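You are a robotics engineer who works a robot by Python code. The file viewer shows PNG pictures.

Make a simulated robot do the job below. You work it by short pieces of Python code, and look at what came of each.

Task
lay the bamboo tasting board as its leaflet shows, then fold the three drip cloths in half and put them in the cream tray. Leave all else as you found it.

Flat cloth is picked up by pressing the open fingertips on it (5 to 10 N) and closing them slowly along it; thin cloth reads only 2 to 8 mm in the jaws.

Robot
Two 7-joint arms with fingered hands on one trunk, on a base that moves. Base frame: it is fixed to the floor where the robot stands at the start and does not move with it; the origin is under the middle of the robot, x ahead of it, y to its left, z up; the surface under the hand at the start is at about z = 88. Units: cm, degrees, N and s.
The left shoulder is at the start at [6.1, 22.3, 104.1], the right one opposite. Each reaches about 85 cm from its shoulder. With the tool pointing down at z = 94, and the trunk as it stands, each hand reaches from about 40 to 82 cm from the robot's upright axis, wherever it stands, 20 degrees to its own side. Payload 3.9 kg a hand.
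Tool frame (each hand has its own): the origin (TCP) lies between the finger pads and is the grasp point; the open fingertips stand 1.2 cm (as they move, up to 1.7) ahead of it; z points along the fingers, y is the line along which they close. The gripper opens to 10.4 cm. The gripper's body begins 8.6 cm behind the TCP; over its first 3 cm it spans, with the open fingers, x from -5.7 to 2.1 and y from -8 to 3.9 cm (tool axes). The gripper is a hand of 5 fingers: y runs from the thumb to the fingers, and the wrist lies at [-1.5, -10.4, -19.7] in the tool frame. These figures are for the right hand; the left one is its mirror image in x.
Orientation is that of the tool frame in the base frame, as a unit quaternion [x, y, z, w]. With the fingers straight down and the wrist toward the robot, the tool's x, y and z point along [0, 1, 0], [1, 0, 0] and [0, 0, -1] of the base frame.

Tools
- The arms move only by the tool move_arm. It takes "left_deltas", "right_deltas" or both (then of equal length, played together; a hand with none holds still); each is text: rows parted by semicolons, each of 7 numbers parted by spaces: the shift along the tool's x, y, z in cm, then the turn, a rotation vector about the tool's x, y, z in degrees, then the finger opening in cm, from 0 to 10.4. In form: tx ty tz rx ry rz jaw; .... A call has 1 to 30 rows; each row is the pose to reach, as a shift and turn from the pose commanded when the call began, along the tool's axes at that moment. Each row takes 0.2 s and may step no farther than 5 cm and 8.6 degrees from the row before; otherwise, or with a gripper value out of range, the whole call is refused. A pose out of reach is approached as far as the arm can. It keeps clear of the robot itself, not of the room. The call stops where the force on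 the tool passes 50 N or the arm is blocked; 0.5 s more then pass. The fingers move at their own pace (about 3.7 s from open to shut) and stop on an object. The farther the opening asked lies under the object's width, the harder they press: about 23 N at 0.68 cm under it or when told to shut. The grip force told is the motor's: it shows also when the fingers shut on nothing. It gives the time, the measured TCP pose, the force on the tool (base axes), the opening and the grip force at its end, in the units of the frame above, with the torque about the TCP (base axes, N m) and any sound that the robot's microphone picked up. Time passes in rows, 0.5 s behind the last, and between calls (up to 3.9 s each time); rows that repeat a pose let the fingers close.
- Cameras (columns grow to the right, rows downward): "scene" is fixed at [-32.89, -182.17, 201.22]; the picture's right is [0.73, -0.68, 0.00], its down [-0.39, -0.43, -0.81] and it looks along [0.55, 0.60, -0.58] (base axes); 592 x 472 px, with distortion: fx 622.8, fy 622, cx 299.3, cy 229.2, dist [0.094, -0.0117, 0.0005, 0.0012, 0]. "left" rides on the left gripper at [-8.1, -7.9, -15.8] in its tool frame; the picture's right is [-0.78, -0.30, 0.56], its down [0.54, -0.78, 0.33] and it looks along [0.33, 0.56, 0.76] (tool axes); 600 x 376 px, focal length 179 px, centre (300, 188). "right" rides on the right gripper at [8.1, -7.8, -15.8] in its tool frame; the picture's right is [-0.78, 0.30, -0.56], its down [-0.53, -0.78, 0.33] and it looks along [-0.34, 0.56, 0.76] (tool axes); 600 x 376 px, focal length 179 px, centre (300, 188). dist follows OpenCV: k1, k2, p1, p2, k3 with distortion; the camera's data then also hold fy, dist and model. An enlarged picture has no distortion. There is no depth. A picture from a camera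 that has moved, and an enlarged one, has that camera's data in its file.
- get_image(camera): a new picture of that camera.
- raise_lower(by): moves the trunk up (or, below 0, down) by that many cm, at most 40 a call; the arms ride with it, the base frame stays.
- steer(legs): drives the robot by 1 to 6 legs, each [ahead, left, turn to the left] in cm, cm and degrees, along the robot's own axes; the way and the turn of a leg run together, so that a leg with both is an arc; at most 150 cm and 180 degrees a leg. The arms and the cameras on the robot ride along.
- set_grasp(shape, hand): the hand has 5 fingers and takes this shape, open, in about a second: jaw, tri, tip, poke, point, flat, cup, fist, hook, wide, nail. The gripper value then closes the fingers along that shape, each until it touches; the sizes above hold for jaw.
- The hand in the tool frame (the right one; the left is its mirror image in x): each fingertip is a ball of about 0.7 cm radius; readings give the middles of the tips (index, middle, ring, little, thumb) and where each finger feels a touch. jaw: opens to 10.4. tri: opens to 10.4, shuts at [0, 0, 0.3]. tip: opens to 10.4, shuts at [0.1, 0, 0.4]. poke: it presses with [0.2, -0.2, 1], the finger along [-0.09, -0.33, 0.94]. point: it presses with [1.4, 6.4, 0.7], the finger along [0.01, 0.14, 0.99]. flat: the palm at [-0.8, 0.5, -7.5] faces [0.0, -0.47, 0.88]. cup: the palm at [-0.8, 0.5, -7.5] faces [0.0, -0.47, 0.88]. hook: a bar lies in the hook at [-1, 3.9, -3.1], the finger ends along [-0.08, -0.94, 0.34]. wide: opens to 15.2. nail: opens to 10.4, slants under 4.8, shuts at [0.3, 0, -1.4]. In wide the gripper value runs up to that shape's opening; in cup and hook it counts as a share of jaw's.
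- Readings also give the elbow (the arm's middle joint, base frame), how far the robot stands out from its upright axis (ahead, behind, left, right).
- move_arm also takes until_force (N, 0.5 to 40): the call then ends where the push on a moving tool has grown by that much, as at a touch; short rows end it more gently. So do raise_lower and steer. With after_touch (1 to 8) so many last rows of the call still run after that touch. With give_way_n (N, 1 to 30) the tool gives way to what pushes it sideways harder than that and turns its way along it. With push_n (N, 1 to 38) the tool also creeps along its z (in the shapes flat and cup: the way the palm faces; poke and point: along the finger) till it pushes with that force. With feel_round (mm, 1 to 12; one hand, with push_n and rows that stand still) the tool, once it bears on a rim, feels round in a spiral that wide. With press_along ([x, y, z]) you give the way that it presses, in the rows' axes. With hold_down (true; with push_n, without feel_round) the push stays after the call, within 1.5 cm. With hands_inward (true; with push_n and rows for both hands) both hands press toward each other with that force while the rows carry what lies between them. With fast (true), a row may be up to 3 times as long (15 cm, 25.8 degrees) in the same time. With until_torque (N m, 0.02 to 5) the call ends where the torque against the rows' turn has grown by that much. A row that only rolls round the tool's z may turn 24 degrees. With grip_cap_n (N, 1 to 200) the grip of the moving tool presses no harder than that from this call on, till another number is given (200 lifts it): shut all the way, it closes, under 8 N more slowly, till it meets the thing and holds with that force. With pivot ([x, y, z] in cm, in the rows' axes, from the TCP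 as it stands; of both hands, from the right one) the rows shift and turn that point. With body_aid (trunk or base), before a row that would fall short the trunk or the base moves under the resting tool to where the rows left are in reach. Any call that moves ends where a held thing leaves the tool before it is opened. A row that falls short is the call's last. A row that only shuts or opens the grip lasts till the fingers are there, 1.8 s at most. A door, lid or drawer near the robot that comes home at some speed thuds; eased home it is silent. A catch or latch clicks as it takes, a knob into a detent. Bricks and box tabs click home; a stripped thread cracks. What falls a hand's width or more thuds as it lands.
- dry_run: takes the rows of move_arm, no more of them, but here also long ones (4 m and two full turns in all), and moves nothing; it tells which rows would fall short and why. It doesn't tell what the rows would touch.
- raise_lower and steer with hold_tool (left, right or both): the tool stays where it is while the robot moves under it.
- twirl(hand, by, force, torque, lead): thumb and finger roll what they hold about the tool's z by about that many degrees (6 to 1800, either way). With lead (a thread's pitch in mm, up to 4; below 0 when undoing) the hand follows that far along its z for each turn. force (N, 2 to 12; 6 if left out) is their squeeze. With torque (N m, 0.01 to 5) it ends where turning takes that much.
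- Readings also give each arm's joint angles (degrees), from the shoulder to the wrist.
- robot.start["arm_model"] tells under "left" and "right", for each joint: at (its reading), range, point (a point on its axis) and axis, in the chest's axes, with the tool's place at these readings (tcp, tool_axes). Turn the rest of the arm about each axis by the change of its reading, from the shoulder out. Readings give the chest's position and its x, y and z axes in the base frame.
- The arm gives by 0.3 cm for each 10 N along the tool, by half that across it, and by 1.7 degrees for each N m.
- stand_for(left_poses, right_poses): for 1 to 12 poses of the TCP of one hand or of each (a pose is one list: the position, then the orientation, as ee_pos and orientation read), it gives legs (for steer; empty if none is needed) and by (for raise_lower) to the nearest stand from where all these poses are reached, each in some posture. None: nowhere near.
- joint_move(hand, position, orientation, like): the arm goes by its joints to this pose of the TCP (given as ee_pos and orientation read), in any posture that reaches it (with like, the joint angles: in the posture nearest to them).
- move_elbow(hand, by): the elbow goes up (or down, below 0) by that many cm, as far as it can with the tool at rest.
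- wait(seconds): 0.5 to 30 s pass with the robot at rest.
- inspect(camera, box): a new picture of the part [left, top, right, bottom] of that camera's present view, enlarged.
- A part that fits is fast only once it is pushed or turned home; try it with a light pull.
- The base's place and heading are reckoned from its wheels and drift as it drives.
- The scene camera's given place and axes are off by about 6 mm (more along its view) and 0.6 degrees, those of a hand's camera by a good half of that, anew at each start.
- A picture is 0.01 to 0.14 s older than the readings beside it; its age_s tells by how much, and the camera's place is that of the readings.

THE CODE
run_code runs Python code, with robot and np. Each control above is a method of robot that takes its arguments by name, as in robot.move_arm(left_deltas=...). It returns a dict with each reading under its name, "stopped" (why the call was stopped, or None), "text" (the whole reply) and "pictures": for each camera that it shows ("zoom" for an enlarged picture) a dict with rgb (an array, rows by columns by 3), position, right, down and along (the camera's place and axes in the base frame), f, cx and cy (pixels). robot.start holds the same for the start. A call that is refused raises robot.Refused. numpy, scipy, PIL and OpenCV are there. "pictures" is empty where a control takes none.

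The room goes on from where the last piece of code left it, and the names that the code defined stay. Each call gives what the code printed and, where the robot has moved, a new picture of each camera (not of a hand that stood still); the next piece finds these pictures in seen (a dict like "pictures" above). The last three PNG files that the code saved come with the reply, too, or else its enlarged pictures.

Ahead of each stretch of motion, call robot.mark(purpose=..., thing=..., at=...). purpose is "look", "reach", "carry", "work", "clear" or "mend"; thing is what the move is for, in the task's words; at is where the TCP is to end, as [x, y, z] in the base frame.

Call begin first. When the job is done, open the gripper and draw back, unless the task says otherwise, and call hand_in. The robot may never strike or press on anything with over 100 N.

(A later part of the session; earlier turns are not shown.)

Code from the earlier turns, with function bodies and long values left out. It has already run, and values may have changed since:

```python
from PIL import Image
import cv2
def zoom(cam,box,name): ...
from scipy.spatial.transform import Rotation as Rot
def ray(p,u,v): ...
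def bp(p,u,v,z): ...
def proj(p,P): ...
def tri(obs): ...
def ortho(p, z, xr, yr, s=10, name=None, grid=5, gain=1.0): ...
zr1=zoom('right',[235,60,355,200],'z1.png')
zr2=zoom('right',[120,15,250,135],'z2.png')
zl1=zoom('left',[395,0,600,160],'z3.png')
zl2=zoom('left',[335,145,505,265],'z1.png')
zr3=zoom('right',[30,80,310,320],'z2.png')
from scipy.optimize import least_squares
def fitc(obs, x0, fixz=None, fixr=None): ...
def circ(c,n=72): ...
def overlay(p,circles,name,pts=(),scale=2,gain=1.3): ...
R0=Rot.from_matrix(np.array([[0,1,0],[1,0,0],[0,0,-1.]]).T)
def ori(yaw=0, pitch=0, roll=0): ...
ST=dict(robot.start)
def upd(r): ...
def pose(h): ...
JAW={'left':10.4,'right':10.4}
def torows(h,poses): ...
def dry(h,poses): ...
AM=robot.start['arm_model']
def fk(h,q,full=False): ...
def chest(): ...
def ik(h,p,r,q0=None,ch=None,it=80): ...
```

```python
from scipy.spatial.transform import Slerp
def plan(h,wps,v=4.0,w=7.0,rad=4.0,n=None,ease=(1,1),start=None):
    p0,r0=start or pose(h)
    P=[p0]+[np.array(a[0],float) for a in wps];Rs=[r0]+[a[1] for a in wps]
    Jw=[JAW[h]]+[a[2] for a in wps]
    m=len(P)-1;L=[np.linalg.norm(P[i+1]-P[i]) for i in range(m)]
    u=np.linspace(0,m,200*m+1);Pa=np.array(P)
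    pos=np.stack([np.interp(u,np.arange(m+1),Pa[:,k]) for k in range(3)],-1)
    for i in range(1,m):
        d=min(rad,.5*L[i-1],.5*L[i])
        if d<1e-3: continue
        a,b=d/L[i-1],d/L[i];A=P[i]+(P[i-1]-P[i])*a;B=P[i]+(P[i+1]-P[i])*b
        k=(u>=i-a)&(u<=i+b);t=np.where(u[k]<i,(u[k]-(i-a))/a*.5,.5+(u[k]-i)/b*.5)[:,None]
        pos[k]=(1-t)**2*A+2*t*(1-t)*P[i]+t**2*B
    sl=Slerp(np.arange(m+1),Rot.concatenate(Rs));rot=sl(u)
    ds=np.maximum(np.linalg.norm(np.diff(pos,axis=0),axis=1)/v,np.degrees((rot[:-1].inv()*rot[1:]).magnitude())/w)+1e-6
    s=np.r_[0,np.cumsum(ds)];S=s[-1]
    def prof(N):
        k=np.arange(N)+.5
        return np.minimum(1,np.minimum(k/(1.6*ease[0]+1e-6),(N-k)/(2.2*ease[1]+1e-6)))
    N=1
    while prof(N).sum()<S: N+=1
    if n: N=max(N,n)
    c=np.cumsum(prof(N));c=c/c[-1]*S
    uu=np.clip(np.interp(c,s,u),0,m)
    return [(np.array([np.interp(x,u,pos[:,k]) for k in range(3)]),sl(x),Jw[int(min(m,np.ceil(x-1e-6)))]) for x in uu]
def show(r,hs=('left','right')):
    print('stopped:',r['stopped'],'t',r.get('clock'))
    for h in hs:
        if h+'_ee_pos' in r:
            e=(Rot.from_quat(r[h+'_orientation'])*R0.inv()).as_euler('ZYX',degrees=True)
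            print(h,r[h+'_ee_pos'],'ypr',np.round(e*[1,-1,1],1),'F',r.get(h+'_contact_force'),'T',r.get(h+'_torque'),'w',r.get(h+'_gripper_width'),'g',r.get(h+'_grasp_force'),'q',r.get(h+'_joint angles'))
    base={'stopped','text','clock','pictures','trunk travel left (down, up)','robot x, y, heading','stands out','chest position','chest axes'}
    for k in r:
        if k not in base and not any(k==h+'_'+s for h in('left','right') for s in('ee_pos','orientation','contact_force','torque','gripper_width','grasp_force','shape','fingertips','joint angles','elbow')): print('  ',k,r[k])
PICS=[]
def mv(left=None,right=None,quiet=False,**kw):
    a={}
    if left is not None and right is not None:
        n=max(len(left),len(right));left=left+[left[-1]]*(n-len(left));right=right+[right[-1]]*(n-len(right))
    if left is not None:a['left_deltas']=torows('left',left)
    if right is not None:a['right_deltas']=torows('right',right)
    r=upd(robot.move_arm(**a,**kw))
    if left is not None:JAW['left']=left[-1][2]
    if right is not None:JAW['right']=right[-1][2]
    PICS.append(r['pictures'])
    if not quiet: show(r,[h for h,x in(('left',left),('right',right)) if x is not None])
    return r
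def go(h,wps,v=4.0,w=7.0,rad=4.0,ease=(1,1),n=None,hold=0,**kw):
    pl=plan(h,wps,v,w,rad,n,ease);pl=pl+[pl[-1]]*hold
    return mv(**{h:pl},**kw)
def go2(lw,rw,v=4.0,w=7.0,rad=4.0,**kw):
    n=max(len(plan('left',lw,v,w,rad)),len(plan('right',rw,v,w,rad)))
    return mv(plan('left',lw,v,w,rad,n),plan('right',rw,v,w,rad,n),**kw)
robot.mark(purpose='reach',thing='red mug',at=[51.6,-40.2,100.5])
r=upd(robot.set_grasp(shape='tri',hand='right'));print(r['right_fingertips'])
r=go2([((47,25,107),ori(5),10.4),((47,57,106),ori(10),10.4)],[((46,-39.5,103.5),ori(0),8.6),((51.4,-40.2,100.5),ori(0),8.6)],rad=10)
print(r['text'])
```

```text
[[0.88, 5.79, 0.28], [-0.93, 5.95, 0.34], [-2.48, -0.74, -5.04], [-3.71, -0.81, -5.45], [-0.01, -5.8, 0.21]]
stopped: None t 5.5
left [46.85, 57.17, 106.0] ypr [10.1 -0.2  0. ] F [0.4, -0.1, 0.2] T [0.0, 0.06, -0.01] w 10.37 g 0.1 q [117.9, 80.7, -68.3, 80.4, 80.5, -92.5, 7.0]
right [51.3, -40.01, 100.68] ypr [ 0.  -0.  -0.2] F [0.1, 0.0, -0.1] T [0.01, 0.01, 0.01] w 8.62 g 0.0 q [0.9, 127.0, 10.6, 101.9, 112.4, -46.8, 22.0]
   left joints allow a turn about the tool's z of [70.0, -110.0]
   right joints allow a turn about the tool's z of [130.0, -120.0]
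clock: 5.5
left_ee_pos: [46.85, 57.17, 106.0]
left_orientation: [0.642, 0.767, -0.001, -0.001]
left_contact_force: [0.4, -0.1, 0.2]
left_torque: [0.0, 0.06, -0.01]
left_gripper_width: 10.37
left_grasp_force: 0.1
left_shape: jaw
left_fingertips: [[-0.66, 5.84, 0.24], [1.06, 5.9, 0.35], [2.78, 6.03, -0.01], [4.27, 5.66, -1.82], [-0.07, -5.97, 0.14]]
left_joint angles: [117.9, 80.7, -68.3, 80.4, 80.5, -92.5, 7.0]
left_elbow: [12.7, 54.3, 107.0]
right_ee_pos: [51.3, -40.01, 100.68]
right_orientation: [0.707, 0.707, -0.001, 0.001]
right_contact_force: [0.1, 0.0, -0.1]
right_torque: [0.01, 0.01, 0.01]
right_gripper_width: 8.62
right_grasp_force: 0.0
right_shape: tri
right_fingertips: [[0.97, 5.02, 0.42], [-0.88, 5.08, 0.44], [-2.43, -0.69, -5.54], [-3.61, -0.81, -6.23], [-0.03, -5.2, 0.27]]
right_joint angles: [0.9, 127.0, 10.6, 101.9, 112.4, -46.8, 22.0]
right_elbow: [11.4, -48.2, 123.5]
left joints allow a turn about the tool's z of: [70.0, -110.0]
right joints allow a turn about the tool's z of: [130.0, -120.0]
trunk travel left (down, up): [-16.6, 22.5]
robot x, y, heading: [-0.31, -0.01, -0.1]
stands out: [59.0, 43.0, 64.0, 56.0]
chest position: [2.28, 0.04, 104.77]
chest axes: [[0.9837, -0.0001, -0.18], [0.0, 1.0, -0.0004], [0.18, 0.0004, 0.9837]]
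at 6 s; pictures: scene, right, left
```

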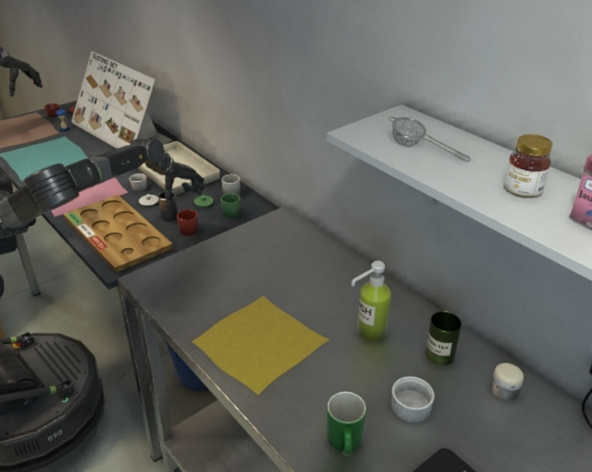

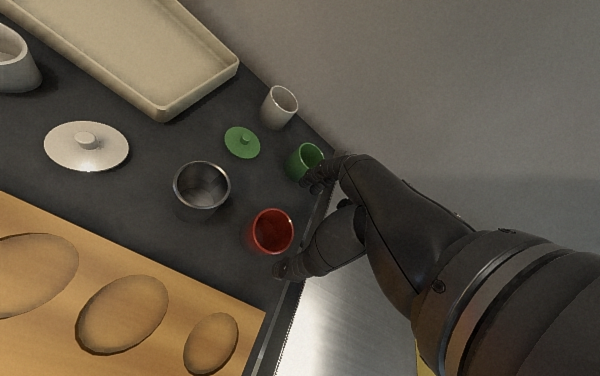

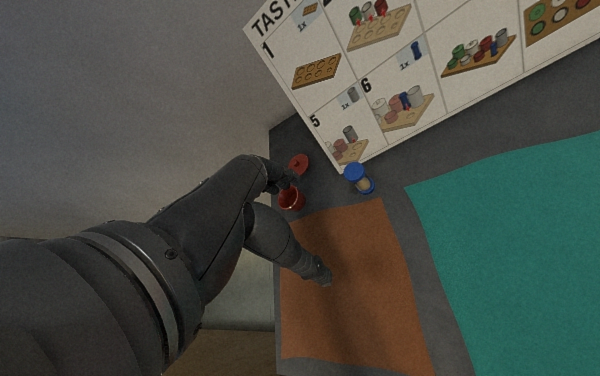

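```python
z1=zoom('scene',[68,85,148,152],'z1.png')
z2=zoom('left',[300,20,470,175],'z2.png')
z3=zoom('left',[430,0,600,100],'z3.png')
for n in ('z2.png','z3.png'):
    a=np.array(Image.open(n)).astype(float)*1.8
    Image.fromarray(np.clip(a,0,255).astype(np.uint8)).resize((1050,658),Image.BICUBIC).save(n)
Image.open('z1.png').resize((1036,833),Image.BICUBIC).save('z1.png')
```

```text
z1.png (476, 592, 3) {'position': array([ -32.89, -182.17,  201.22]), 'right': array([ 0.7349, -0.6782,  0.    ]), 'down': array([-0.3934, -0.4263, -0.8146]), 'along': array([ 0.5524,  0.5986, -0.5801]), 'f': 4450.1, 'cx': 1647.9, 'cy': 1022.0, 'age_s': 0.039}
z2.png (376, 600, 3) {'position': array([ 40.59,  47.81, 122.01]), 'right': array([-0.1589, -0.8166, -0.5549]), 'down': array([-0.8588,  0.3916, -0.3303]), 'along': array([ 0.487 ,  0.424 , -0.7635]), 'f': 434.9, 'cx': 93.8, 'cy': 407.5, 'age_s': 0.043}
z3.png (376, 600, 3) {'position': array([ 40.59,  47.81, 122.01]), 'right': array([-0.1589, -0.8166, -0.5549]), 'down': array([-0.8588,  0.3916, -0.3303]), 'along': array([ 0.487 ,  0.424 , -0.7635]), 'f': 632.8, 'cx': -458.8, 'cy': 663.5, 'age_s': 0.043}
at 6 s; pictures: z2.png, z3.png, z1.png
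```

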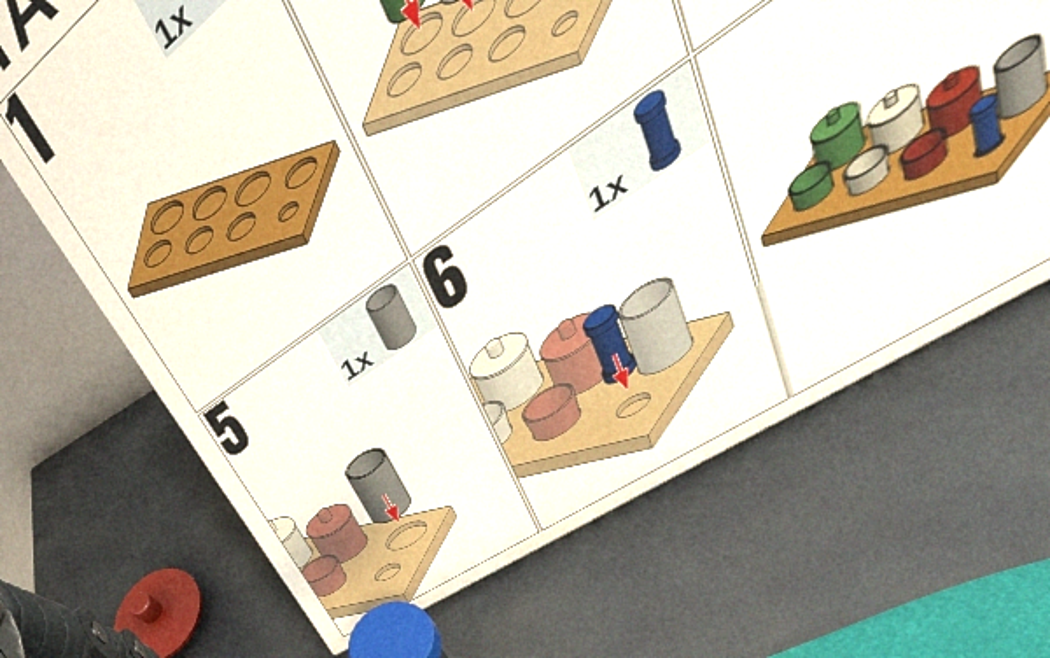

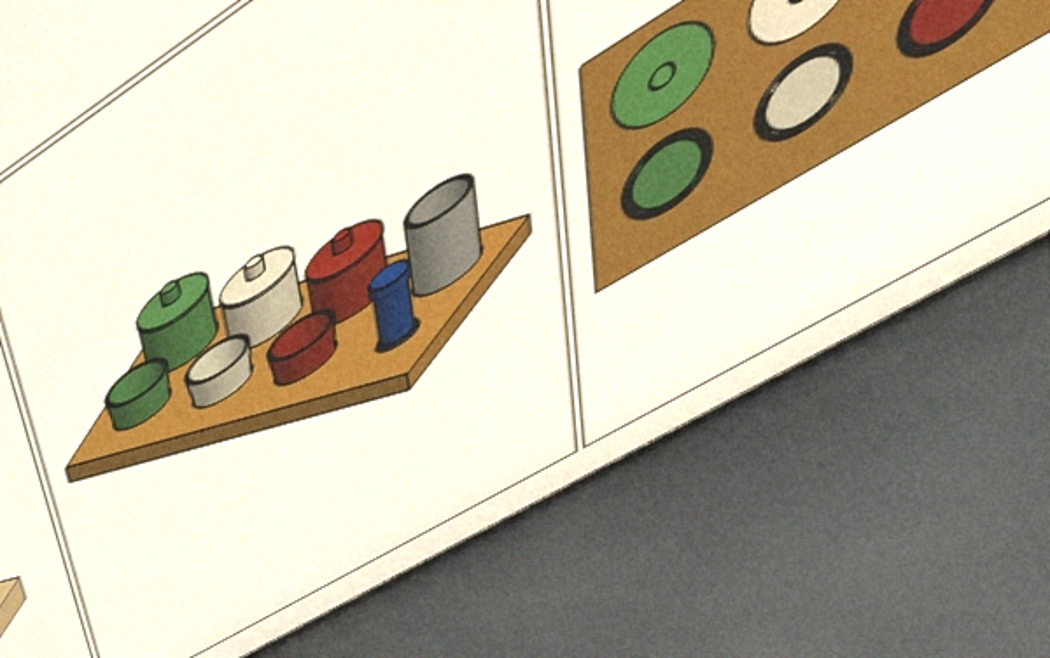

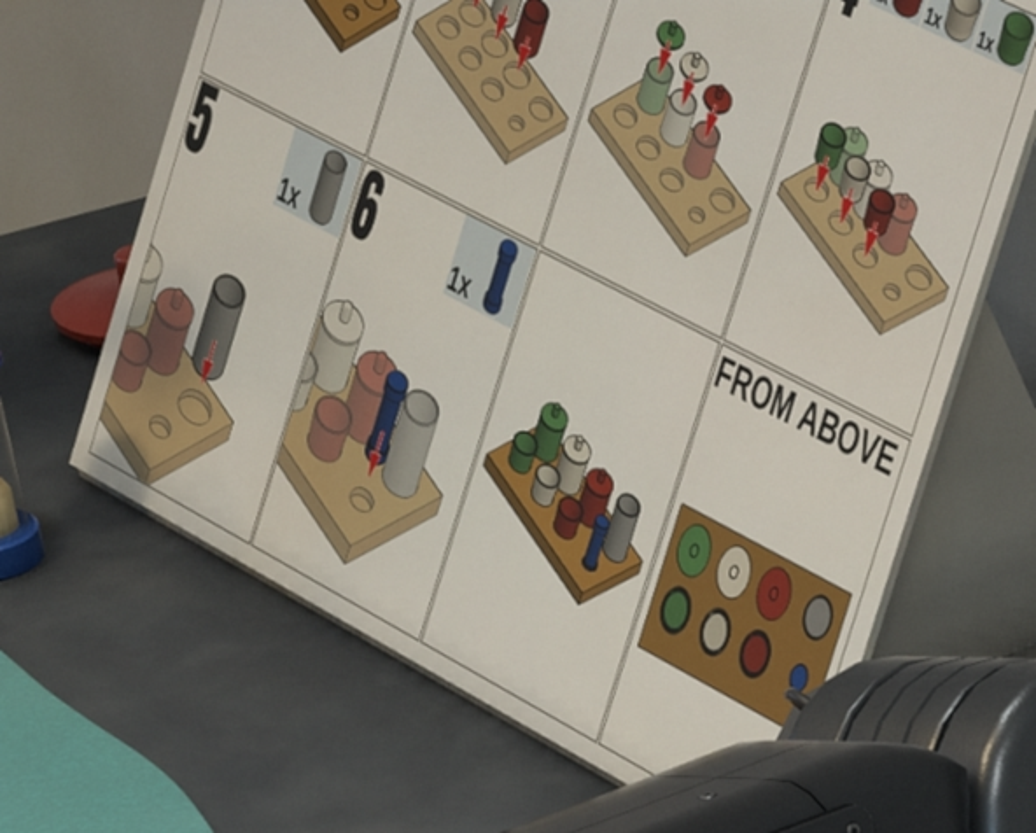

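```python
a1=zoom('right',[165,150,305,265],'z1.png')
a2=zoom('right',[0,220,280,376],'z2.png')
a3=zoom('right',[215,75,335,190],'z3.png')
a4=zoom('right',[30,100,150,190],'z4.png')
ortho(a1,94.4,(45,57),(-46,-25),45,'o1.png',grid=1,gain=1.8)
ortho(a2,90.4,(33,47),(-47,-19),36,'o2.png',grid=1,gain=1.3)
ortho(a3,94.4,(58,80),(-46,-25),36,'o3.png',grid=1,gain=1.8)
```

```text
z1.png (376, 600, 3) {'position': array([ 43.41, -31.86, 116.6 ]), 'right': array([ 0.2935, -0.776 ,  0.5583]), 'down': array([-0.7777, -0.5335, -0.3326]), 'along': array([ 0.5559, -0.3366, -0.76  ]), 'f': 586.2, 'cx': 512.5, 'cy': 124.2, 'age_s': 0.034}
z2.png (376, 600, 3) {'position': array([ 43.41, -31.86, 116.6 ]), 'right': array([ 0.2935, -0.776 ,  0.5583]), 'down': array([-0.7777, -0.5335, -0.3326]), 'along': array([ 0.5559, -0.3366, -0.76  ]), 'f': 384.2, 'cx': 642.9, 'cy': -26.9, 'age_s': 0.034}
z3.png (376, 600, 3) {'position': array([ 43.41, -31.86, 116.6 ]), 'right': array([ 0.2935, -0.776 ,  0.5583]), 'down': array([-0.7777, -0.5335, -0.3326]), 'along': array([ 0.5559, -0.3366, -0.76  ]), 'f': 586.2, 'cx': 381.7, 'cy': 369.5, 'age_s': 0.034}
z4.png (376, 600, 3) {'position': array([ 43.41, -31.86, 116.6 ]), 'right': array([ 0.2935, -0.776 ,  0.5583]), 'down': array([-0.7777, -0.5335, -0.3326]), 'along': array([ 0.5559, -0.3366, -0.76  ]), 'f': 749.0, 'cx': 1177.3, 'cy': 367.6, 'age_s': 0.034}
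at 6 s; pictures: o1.png, o2.png, o3.png
```

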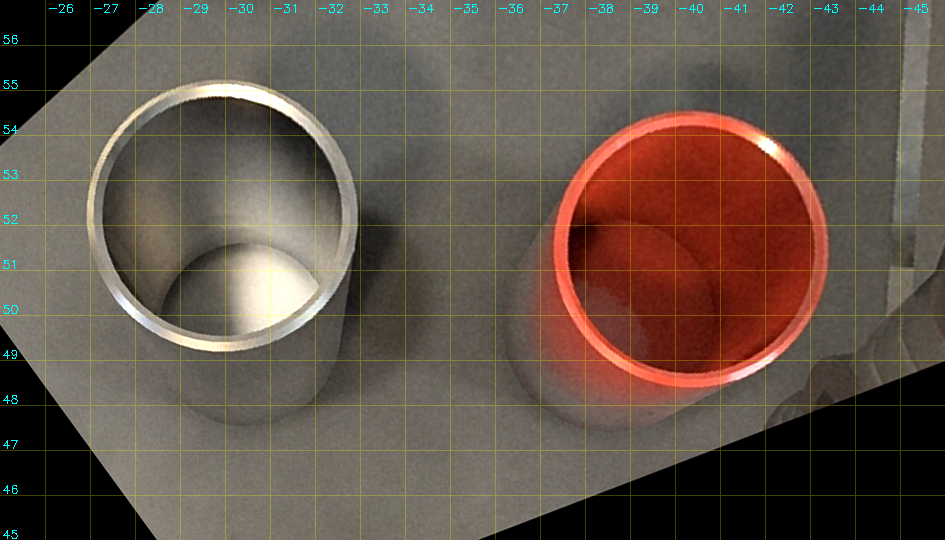

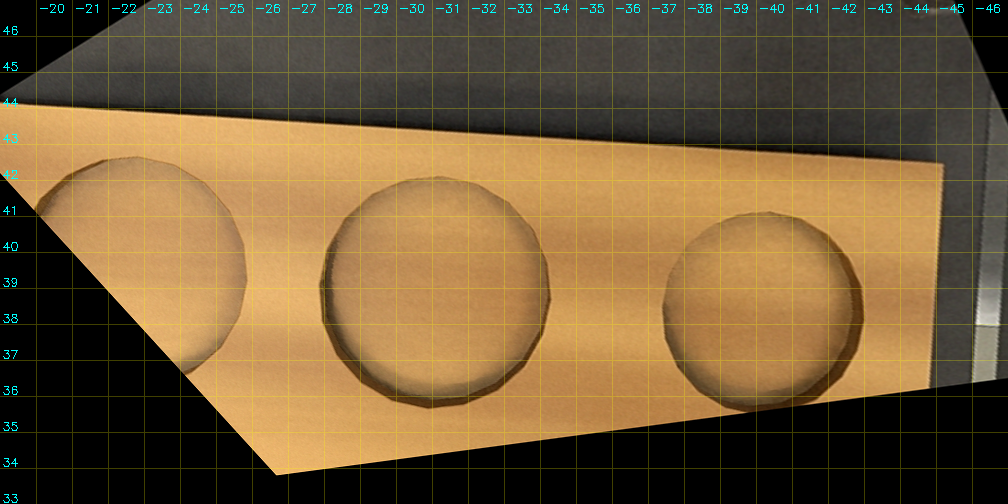

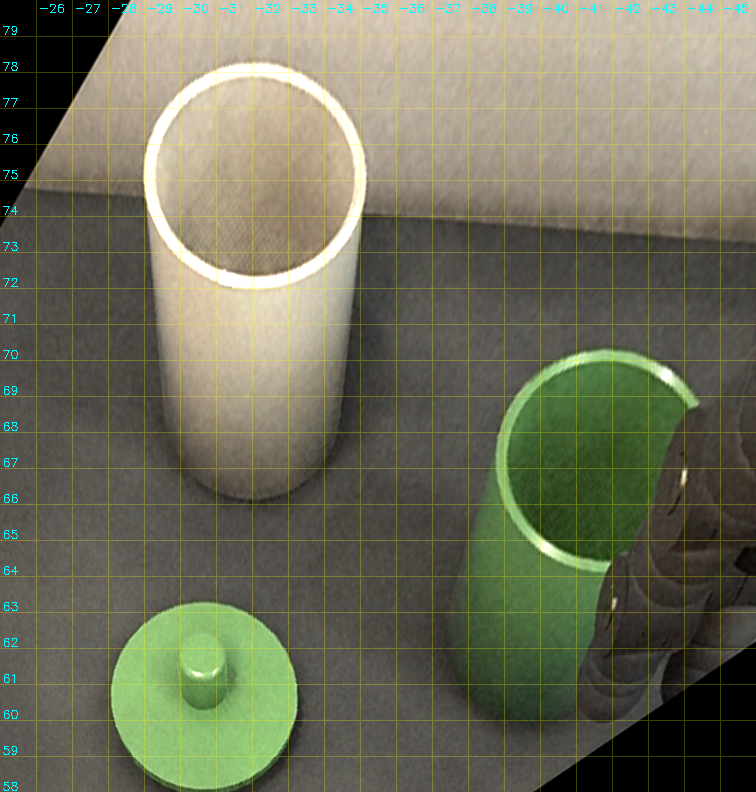

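```python
robot.mark(purpose='reach',thing='red mug',at=[51.48,-40.35,92.4])
r=go('right',[((51.48,-40.35,97),ori(0),8.6),((51.48,-40.35,92.4),ori(0),8.6)],v=3)
def grip(h,j=0,cap=12,rows=1,**kw):
    r=upd(robot.move_arm(**{h+'_deltas':'; '.join(['0 0 0 0 0 0 %.2f'%j]*rows)},grip_cap_n=cap,**kw));JAW[h]=j
    PICS.append(r['pictures']);show(r,[h]);print(r[h+'_fingertips']);return r
r=grip('right',0,12)
print(r['text'])
```

```text
stopped: None t 6.9
right [51.51, -40.35, 92.39] ypr [ 0.  -0.  -0.2] F [0.0, 0.0, 0.2] T [0.0, 0.01, 0.0] w 8.62 g 0.0 q [-5.2, 125.5, 4.7, 107.0, 101.7, -34.8, 29.9]
   right joints allow a turn about the tool's z of [160.0, -150.0]
stopped: None t 9.1
right [51.53, -40.37, 92.38] ypr [ 0.  -0.  -0.2] F [0.1, -0.1, 0.2] T [0.04, 0.01, 0.01] w 5.33 g 12.1 q [-5.2, 125.4, 4.7, 107.0, 101.7, -34.8, 29.9]
   left_mean force [0.22, -0.03, -0.18]
   right_mean force [0.07, -0.07, 0.17]
   right_touch [[0.73, 2.75, 0.42], [-0.93, 2.81, 0.52], None, None, [0.03, -3.16, 0.31]]
   right joints allow a turn about the tool's z of [160.0, -150.0]
[[0.89, 3.24, 0.43], [-0.88, 3.3, 0.43], [-2.41, -0.71, -6.12], [-3.58, -0.66, -6.64], [0.0, -3.71, 0.33]]
clock: 9.1
left_ee_pos: [46.89, 57.17, 105.98]
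left_orientation: [0.642, 0.767, -0.003, -0.001]
left_contact_force: [0.1, 0.3, -0.2]
left_mean force: [0.22, -0.03, -0.18]
left_torque: [-0.05, -0.01, -0.03]
left_gripper_width: 10.37
left_grasp_force: 0.1
left_shape: jaw
left_fingertips: [[-0.66, 5.84, 0.24], [1.06, 5.9, 0.35], [2.78, 6.03, -0.01], [4.27, 5.66, -1.82], [-0.07, -5.97, 0.14]]
left_joint angles: [117.9, 80.6, -68.3, 80.4, 80.5, -92.4, 7.0]
left_elbow: [12.7, 54.3, 107.0]
right_ee_pos: [51.53, -40.37, 92.38]
right_orientation: [0.707, 0.707, -0.001, 0.001]
right_contact_force: [0.1, -0.1, 0.2]
right_mean force: [0.07, -0.07, 0.17]
right_torque: [0.04, 0.01, 0.01]
right_gripper_width: 5.33
right_grasp_force: 12.1
right_shape: tri
right_fingertips: [[0.89, 3.24, 0.43], [-0.88, 3.3, 0.43], [-2.41, -0.71, -6.12], [-3.58, -0.66, -6.64], [0.0, -3.71, 0.33]]
right_touch: [[0.73, 2.75, 0.42], [-0.93, 2.81, 0.52], -, -, [0.03, -3.16, 0.31]]
right_joint angles: [-5.2, 125.4, 4.7, 107.0, 101.7, -34.8, 29.9]
right_elbow: [13.2, -48.9, 122.0]
right joints allow a turn about the tool's z of: [160.0, -150.0]
trunk travel left (down, up): [-16.6, 22.5]
robot x, y, heading: [-0.31, -0.01, -0.1]
stands out: [58.0, 43.0, 64.0, 56.0]
chest position: [2.3, 0.06, 104.78]
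chest axes: [[0.9836, -0.0001, -0.1801], [0.0, 1.0, -0.0005], [0.1801, 0.0005, 0.9836]]
at 9 s; pictures: scene, right
```

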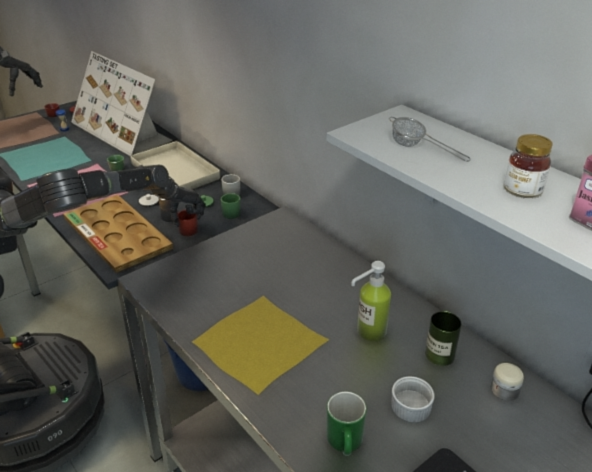

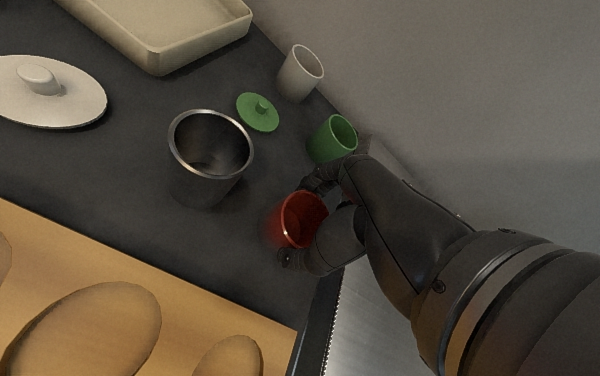

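```python
robot.mark(purpose='carry',thing='red mug',at=[38.9,-31.1,93.7])
r=go('right',[((51.5,-40.37,98),ori(0),0),((44,-36.5,98),ori(0),0),((38.95,-31.1,97.5),ori(0),0),((38.95,-31.1,95.2),ori(0),0)],v=3.5,rad=3)
print(r['right_touch'],r['right_fingertips'])
a1=zoom('right',[235,175,345,275],'z1.png')
p,R=pose('right')
ortho(a1,p[2]+2.02,(34,44),(-36,-26),60,'o1.png',grid=1,gain=1.6)
ortho(a1,90.4,(34,44),(-36,-26),60,'o2.png',grid=1,gain=1.6)
```

```text
stopped: None t 12.2
right [38.94, -31.17, 95.19] ypr [-0.1 -0.1  0.1] F [-0.1, 0.1, -0.9] T [-0.01, -0.01, 0.0] w 5.32 g 12.6 q [21.6, 131.5, -5.2, 136.9, 94.4, -39.4, 53.0]
   right_touch [[0.64, 2.75, 0.42], [-0.84, 2.78, 0.43], None, None, [-0.14, -3.23, 0.31]]
   right joints allow a turn about the tool's z of [130.0, -220.0]
[[0.64, 2.75, 0.42], [-0.84, 2.78, 0.43], None, None, [-0.14, -3.23, 0.31]] [[0.89, 3.24, 0.43], [-0.88, 3.3, 0.43], [-2.49, -0.43, -6.57], [-3.74, -0.59, -6.98], [0.0, -3.71, 0.33]]
z1.png (376, 600, 3) {'position': array([ 31.06, -23.06, 111.15]), 'right': array([ 0.2938, -0.7779,  0.5556]), 'down': array([-0.7788, -0.5317, -0.3328]), 'along': array([ 0.5542, -0.3349, -0.762 ]), 'f': 674.1, 'cx': 337.6, 'cy': 48.9, 'age_s': 0.025}
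at 12 s; pictures: scene, right, z1.png, o1.png, o2.png
```

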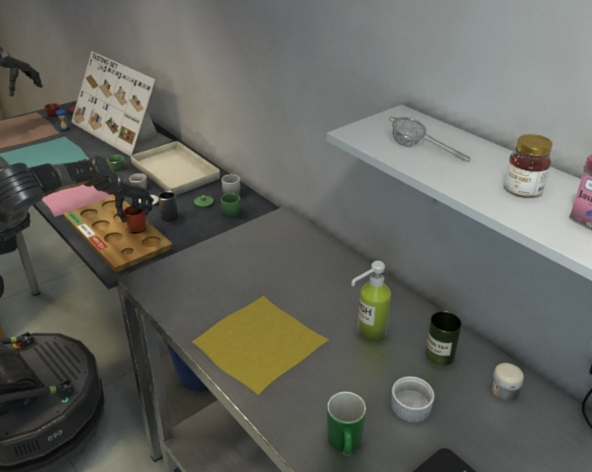

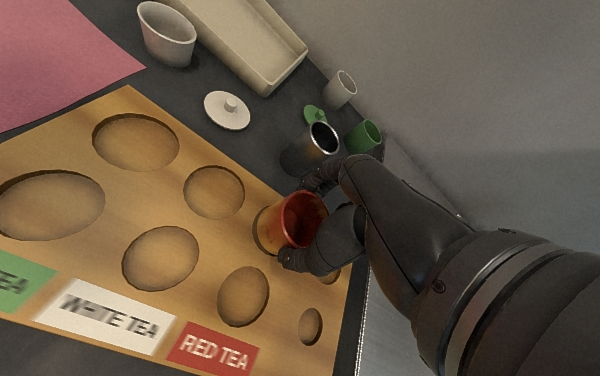

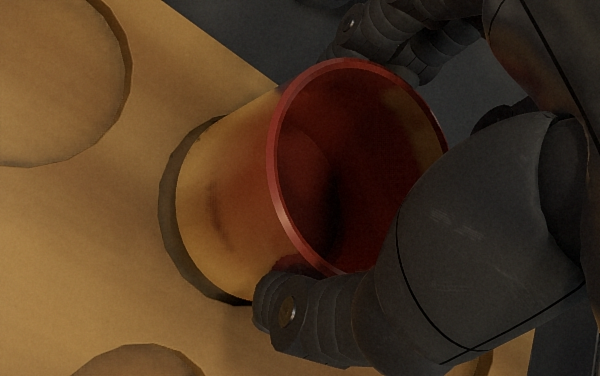

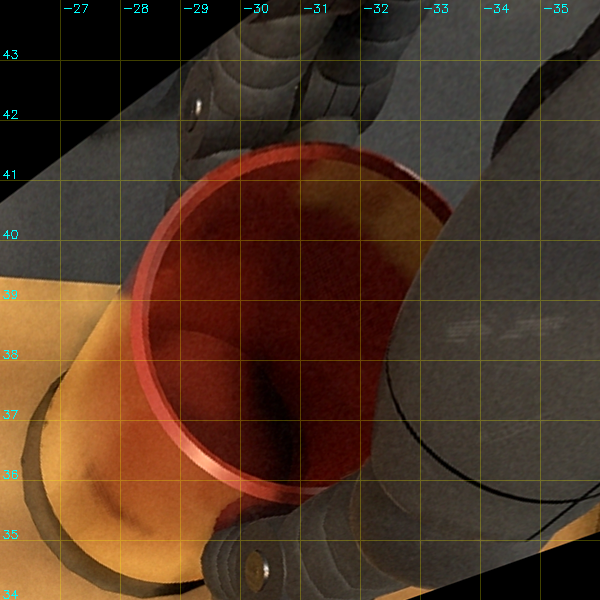

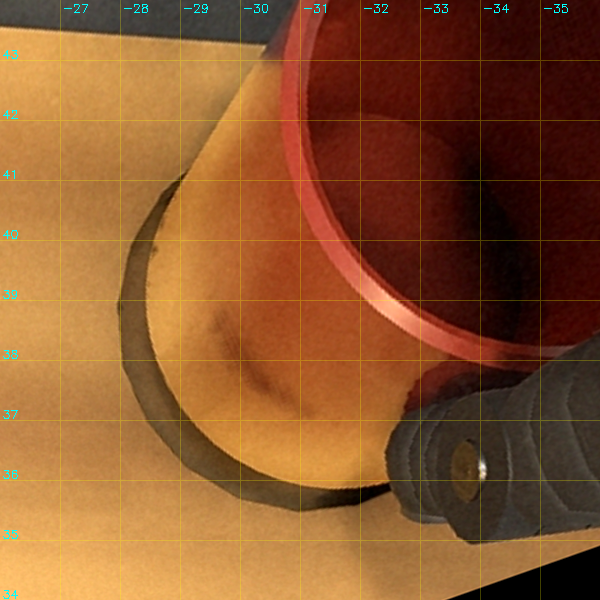

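```python
def lower(h,target,step=0.5,force=4,jaw=None,R=None,**kw):
    p0,r0=pose(h);target=np.array(target,float);R=R or r0
    n=max(2,int(np.ceil(abs(p0[2]-target[2])/step)));pl=[]
    sl=Slerp([0,1],Rot.concatenate([r0,R]))
    for i in range(1,n+1):
        q=p0+(target-p0)*i/n;k=min(1,i/1.0);q[:2]=p0[:2]+(target[:2]-p0[:2])*k
        pl.append((q,sl(k),JAW[h] if jaw is None else jaw))
    return mv(**{h:pl},until_force=force,**kw)
r=lower('right',(39.0,-31.13,93.2),0.4,3,R=ori(0))
```

```text
stopped: stopped in row 5 (right hand): the force on the tool changed by as much as was asked; the commanded pose now lies on the row's line, as far along as the tool got t 13.9
right [38.98, -31.09, 93.78] ypr [-0.1 -0.   0.2] F [0.1, -0.1, 0.2] T [-0.01, 0.03, 0.01] w 5.32 g 12.2 q [19.5, 131.7, -6.2, 138.0, 89.6, -37.2, 56.9]
   right_touch [[0.74, 2.79, 0.45], [-0.83, 2.86, 0.45], None, None, [-0.16, -3.23, 0.28]]
   right joints allow a turn about the tool's z of [130.0, -220.0]
   stopped in row 5 (right hand) the force on the tool changed by as much as was asked; the commanded pose now lies on the row's line, as far along as the tool got
at 14 s; pictures: scene, right
```

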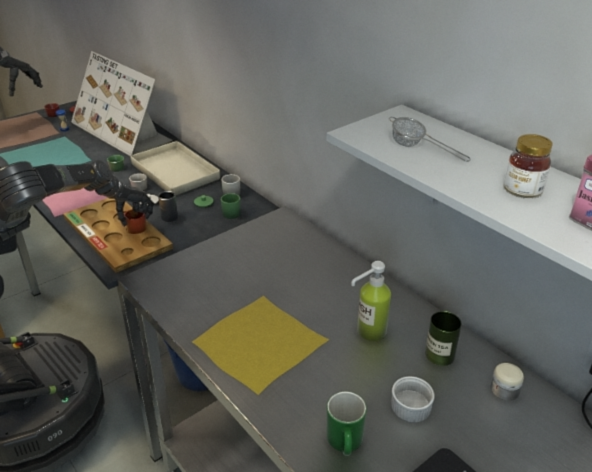

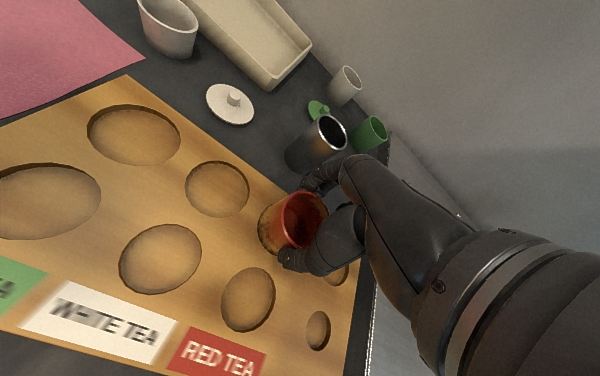

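```python
a1=zoom('right',[235,175,345,275],'z1.png')
ortho(a1,90.4,(34,44),(-36,-26),60,'o2.png',grid=1,gain=1.6)
```

```text
z1.png (376, 600, 3) {'position': array([ 31.09, -22.98, 109.71]), 'right': array([ 0.2937, -0.7777,  0.5558]), 'down': array([-0.7786, -0.532 , -0.3329]), 'along': array([ 0.5546, -0.335 , -0.7617]), 'f': 674.1, 'cx': 337.6, 'cy': 48.9, 'age_s': 0.041}
at 14 s; pictures: z1.png, o2.png
```

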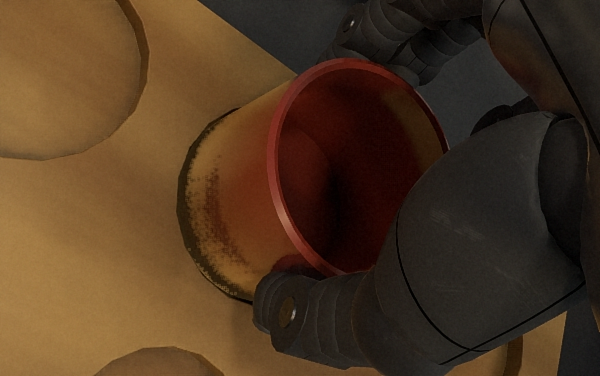

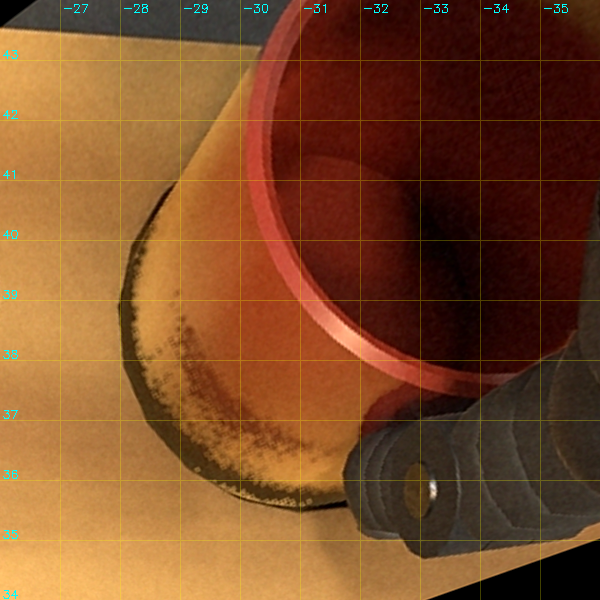

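```python
def release_to(h,jaw,wps,up=None,purpose=None,thing=None,**kw):
    p0,r0=pose(h);JAW[h]=jaw
    pl=[(p0,r0,jaw)]+plan(h,wps,**kw)
    return pl
p,R=pose('right')
robot.mark(purpose='clear',thing='red mug',at=[p[0],p[1],100])
r=grip('right',8.0,12)
robot.mark(purpose='reach',thing='white mug',at=[75.3,-32.08,92.4])
pl=plan('right',[((p[0],p[1],101.5),ori(0),8.0),((75.3,-32.08,101.5),ori(0),8.0),((75.3,-32.08,92.4),ori(0),8.0)],rad=3.5)
dry('right',pl)
r=mv(right=pl)
```

```text
stopped: None t 15.4
right [38.99, -31.09, 93.78] ypr [-0.1 -0.1  0.1] F [0.1, 0.0, 0.2] T [0.0, 0.03, 0.0] w 8.07 g 0.1 q [19.5, 131.7, -6.2, 138.0, 89.6, -37.2, 56.9]
   left_mean force [0.27, -0.14, -0.19]
   right_mean force [0.0, -0.08, 0.33]
   right joints allow a turn about the tool's z of [130.0, -220.0]
[[0.9, 4.6, 0.47], [-0.95, 4.76, 0.34], [-2.44, -0.7, -5.65], [-3.63, -0.82, -6.22], [0.04, -4.71, 0.34]]
right hand would fall short: row 12, 13, 14, 15 (row 12: joint 2 at its end (1 is at the shoulder); short by 3.0 cm and 0.0 degrees; another posture of the arm reaches the last pose; with body_aid the robot looks for a place from which the rows are in reach)
right fingertips at the last pose, as now bent (base frame): [[79.9, -31.0, 92.1], [80.0, -32.8, 92.1], [74.6, -34.5, 98.1], [74.5, -35.7, 98.7], [70.5, -32.0, 92.2]]
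stopped: None t 19.4
right [72.41, -31.87, 101.33] ypr [ 0.4  0.2 -0. ] F [-0.1, 0.0, 0.0] T [0.0, -0.02, 0.0] w 8.07 g 0.0 q [-58.5, 146.3, 79.9, 48.0, 93.0, -66.8, 14.5]
   right hand out of reach, approached as far as the arm can row 12 (row 12: joint 2 at its end (1 is at the shoulder); short by 3.0 cm and 0.0 degrees)
   right joints allow a turn about the tool's z of [10.0, -10.0]
at 19 s; pictures: scene, right
```

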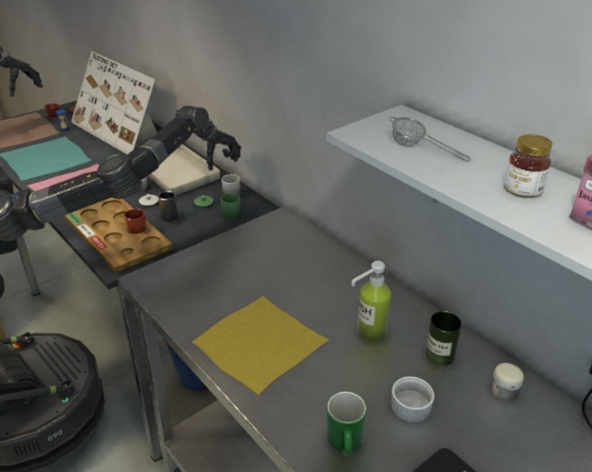

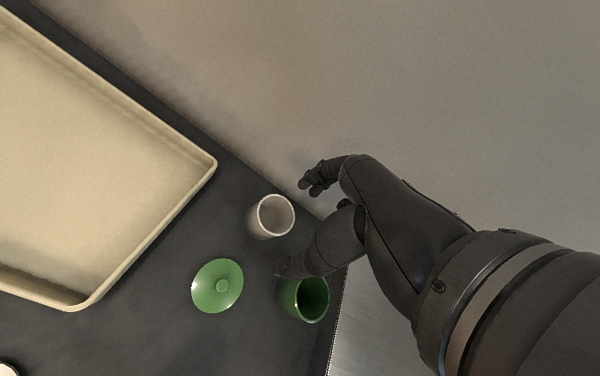

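```python
def ok(h,pl,v=True):
    r=robot.dry_run(**{h+'_deltas':torows(h,pl)});t=r['text'].split('\n')[0]
    g='every row is in reach' in t
    if v or not g: print(t)
    return g
for pit in (0,5,10):
  for yw in (0,-15):
    print(pit,yw,end=' ')
    ok('right',plan('right',[((75.3,-32.08,97.5),ori(yw,pit),8.0),((75.3,-32.08,92.4),ori(yw,pit),8.0)],rad=2,v=3))
a1=zoom('right',[230,150,350,250],'z1.png')
ortho(a1,94.4,(70,82),(-38,-26),50,'o2.png',grid=1,gain=1.6)
ortho(seen['right'],88.4,(55,90),(-50,0),20,'o3.png',grid=5,gain=1.2)
```

```text
0 0 right hand would fall short: row 2, 3, 4, 5, 6 (row 2: joint 2 at its end (1 is at the shoulder); short by 2.1 cm and 0.0 degrees; another posture of the arm reaches the last pose; with body_aid the robot looks for a place from which the rows are in reach)
0 -15 right hand would fall short: row 2, 3, 4, 5, 6 (row 2: joint 2 at its end (1 is at the shoulder); short by 1.8 cm and 6.0 degrees; another posture of the arm reaches the last pose; with body_aid the robot looks for a place from which the rows are in reach)
5 0 every row is in reach
5 -15 every row is in reach
10 0 every row is in reach
10 -15 every row is in reach
z1.png (376, 600, 3) {'position': array([ 64.42, -23.81, 117.25]), 'right': array([ 0.299 , -0.7747,  0.5573]), 'down': array([-0.7732, -0.5389, -0.3343]), 'along': array([ 0.5593, -0.3309, -0.7601]), 'f': 674.1, 'cx': 337.6, 'cy': 142.9, 'age_s': 0.02}
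at 19 s; pictures: scene, z1.png, o2.png, o3.png
```

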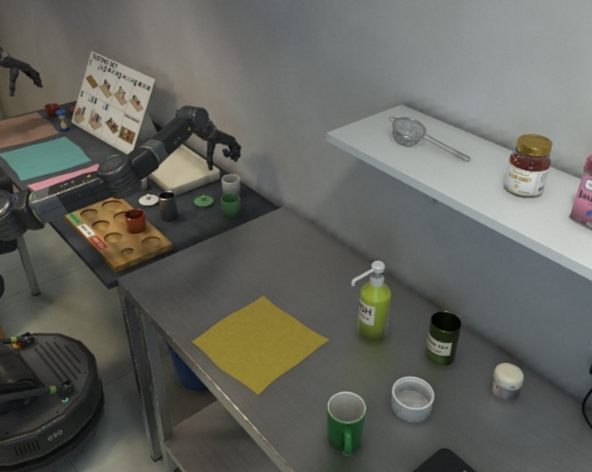

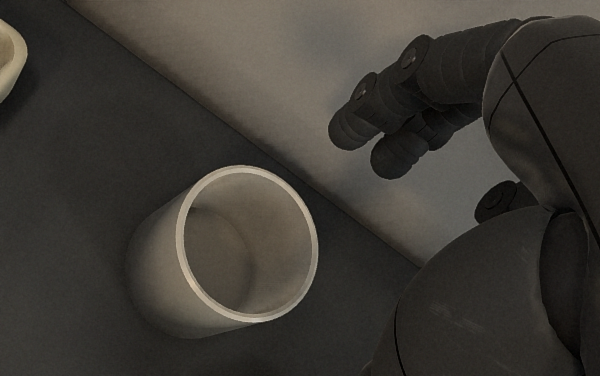

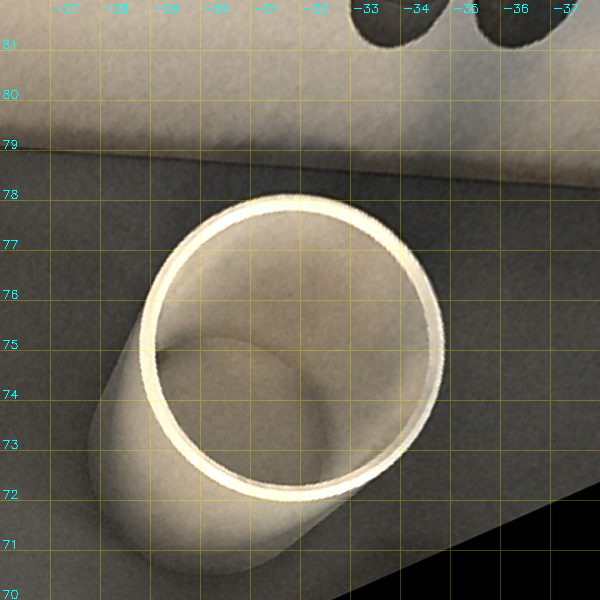

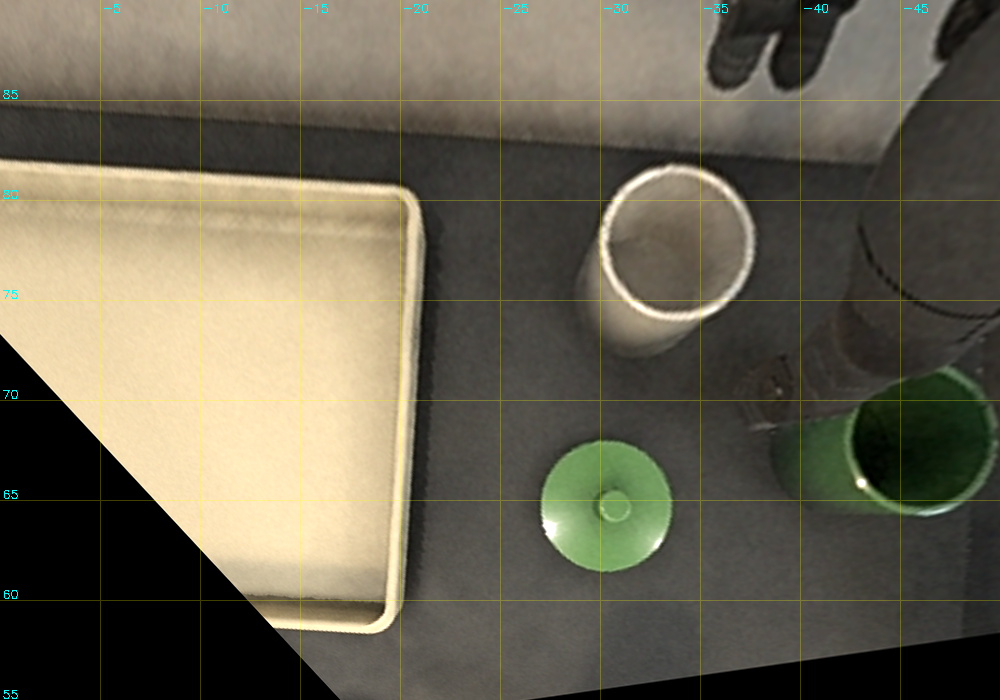

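```python
for yw in (0,15,30):
    print(yw,end=' ')
    ok('right',[(np.array(p),ori(y,5),8) for p,y in [((75.25,-31.9,97.5),0),((75.25,-31.9,92.4),0),((75,-31.9,100),0),((39.6,-22.66,100),yw),((39.6,-22.66,93.7),yw)]])
robot.mark(purpose='reach',thing='white mug',at=[75.25,-31.9,92.4])
pl=plan('right',[((75.25,-31.9,97.8),ori(0,5),8.0),((75.25,-31.9,92.4),ori(0,5),8.0)],rad=2,v=3)
if ok('right',pl):
    r=mv(right=pl)
```

```text
0 right hand would fall short: row 5 (row 5: joint 4 at its end (1 is at the shoulder); short by 1.1 cm and 0.0 degrees; the last pose is in reach with the trunk moved by -5.0 cm; with body_aid the robot looks for a place from which the rows are in reach)
15 every row is in reach
30 every row is in reach
every row is in reach
stopped: None t 21.1
right [75.22, -31.99, 92.41] ypr [0. 5. 0.] F [0.1, -0.2, 0.1] T [0.02, 0.02, 0.02] w 8.07 g 0.0 q [-65.4, 144.4, 73.9, 52.6, 90.4, -50.7, 20.3]
   right joints allow a turn about the tool's z of [20.0, -20.0]
at 21 s; pictures: scene, right
```

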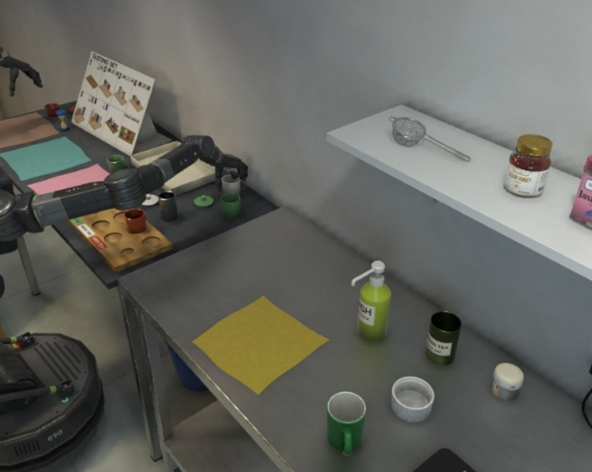

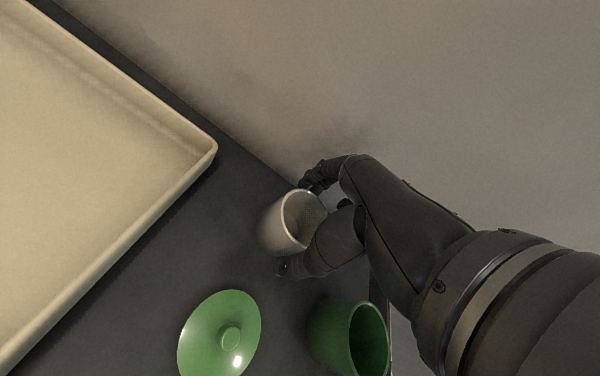

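```python
r=grip('right',0,12)
assert r['right_gripper_width']>4.8
p,R=pose('right')
robot.mark(purpose='carry',thing='white mug',at=[39.55,-22.6,93.8])
pl=plan('right',[((p[0]-.3,p[1],99),ori(0,5),0),((52,-21.5,99.5),ori(14,5),0),((39.55,-22.6,99),ori(20,5),0),((39.55,-22.6,95.2),ori(20,5),0)],v=3.8,rad=3.5)
if ok('right',pl):
    r=mv(right=pl)
    a1=zoom('right',[235,175,345,275],'z1.png')
    p,R=pose('right')
    ortho(a1,p[2]+2.0,(34,44),(-28,-17),60,'o1.png',grid=1,gain=1.3)
    ortho(a1,90.4,(34,44),(-28,-17),60,'o2.png',grid=1,gain=1.3)
```

```text
stopped: None t 23.1
right [75.22, -31.99, 92.42] ypr [0. 5. 0.] F [0.2, -0.1, 0.1] T [0.03, 0.06, 0.01] w 5.42 g 12.6 q [-65.3, 144.4, 74.0, 52.6, 90.5, -50.8, 20.2]
   left_mean force [-0.03, -0.47, 0.22]
   right_mean force [0.25, -0.21, 0.14]
   right_touch [[0.67, 2.82, 0.39], [-0.76, 2.78, 0.3], None, None, [-0.04, -3.21, 0.33]]
   right joints allow a turn about the tool's z of [20.0, -20.0]
[[0.93, 3.28, 0.41], [-0.87, 3.29, 0.37], [-2.53, -0.71, -6.11], [-3.6, -0.81, -6.69], [0.03, -3.67, 0.28]]
every row is in reach
stopped: None t 27.1
right [39.66, -22.42, 95.11] ypr [19.7  4.9 -0.2] F [0.1, -0.2, -0.9] T [0.02, 0.02, 0.02] w 5.4 g 12.2 q [-36.5, 103.1, 68.9, 140.4, 82.1, -66.3, 47.9]
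   right_touch [[0.62, 2.8, 0.31], [-0.82, 2.76, 0.24], None, None, [0.02, -3.25, 0.22]]
   right joints allow a turn about the tool's z of [120.0, -220.0]
z1.png (376, 600, 3) {'position': array([ 28.19, -17.83, 110.28]), 'right': array([ 0.493 , -0.6458,  0.5831]), 'down': array([-0.521 , -0.7558, -0.3966]), 'along': array([ 0.6968, -0.1083, -0.709 ]), 'f': 674.1, 'cx': 337.6, 'cy': 48.9, 'age_s': 0.037}
at 27 s; pictures: scene, right, z1.png, o1.png, o2.png
```

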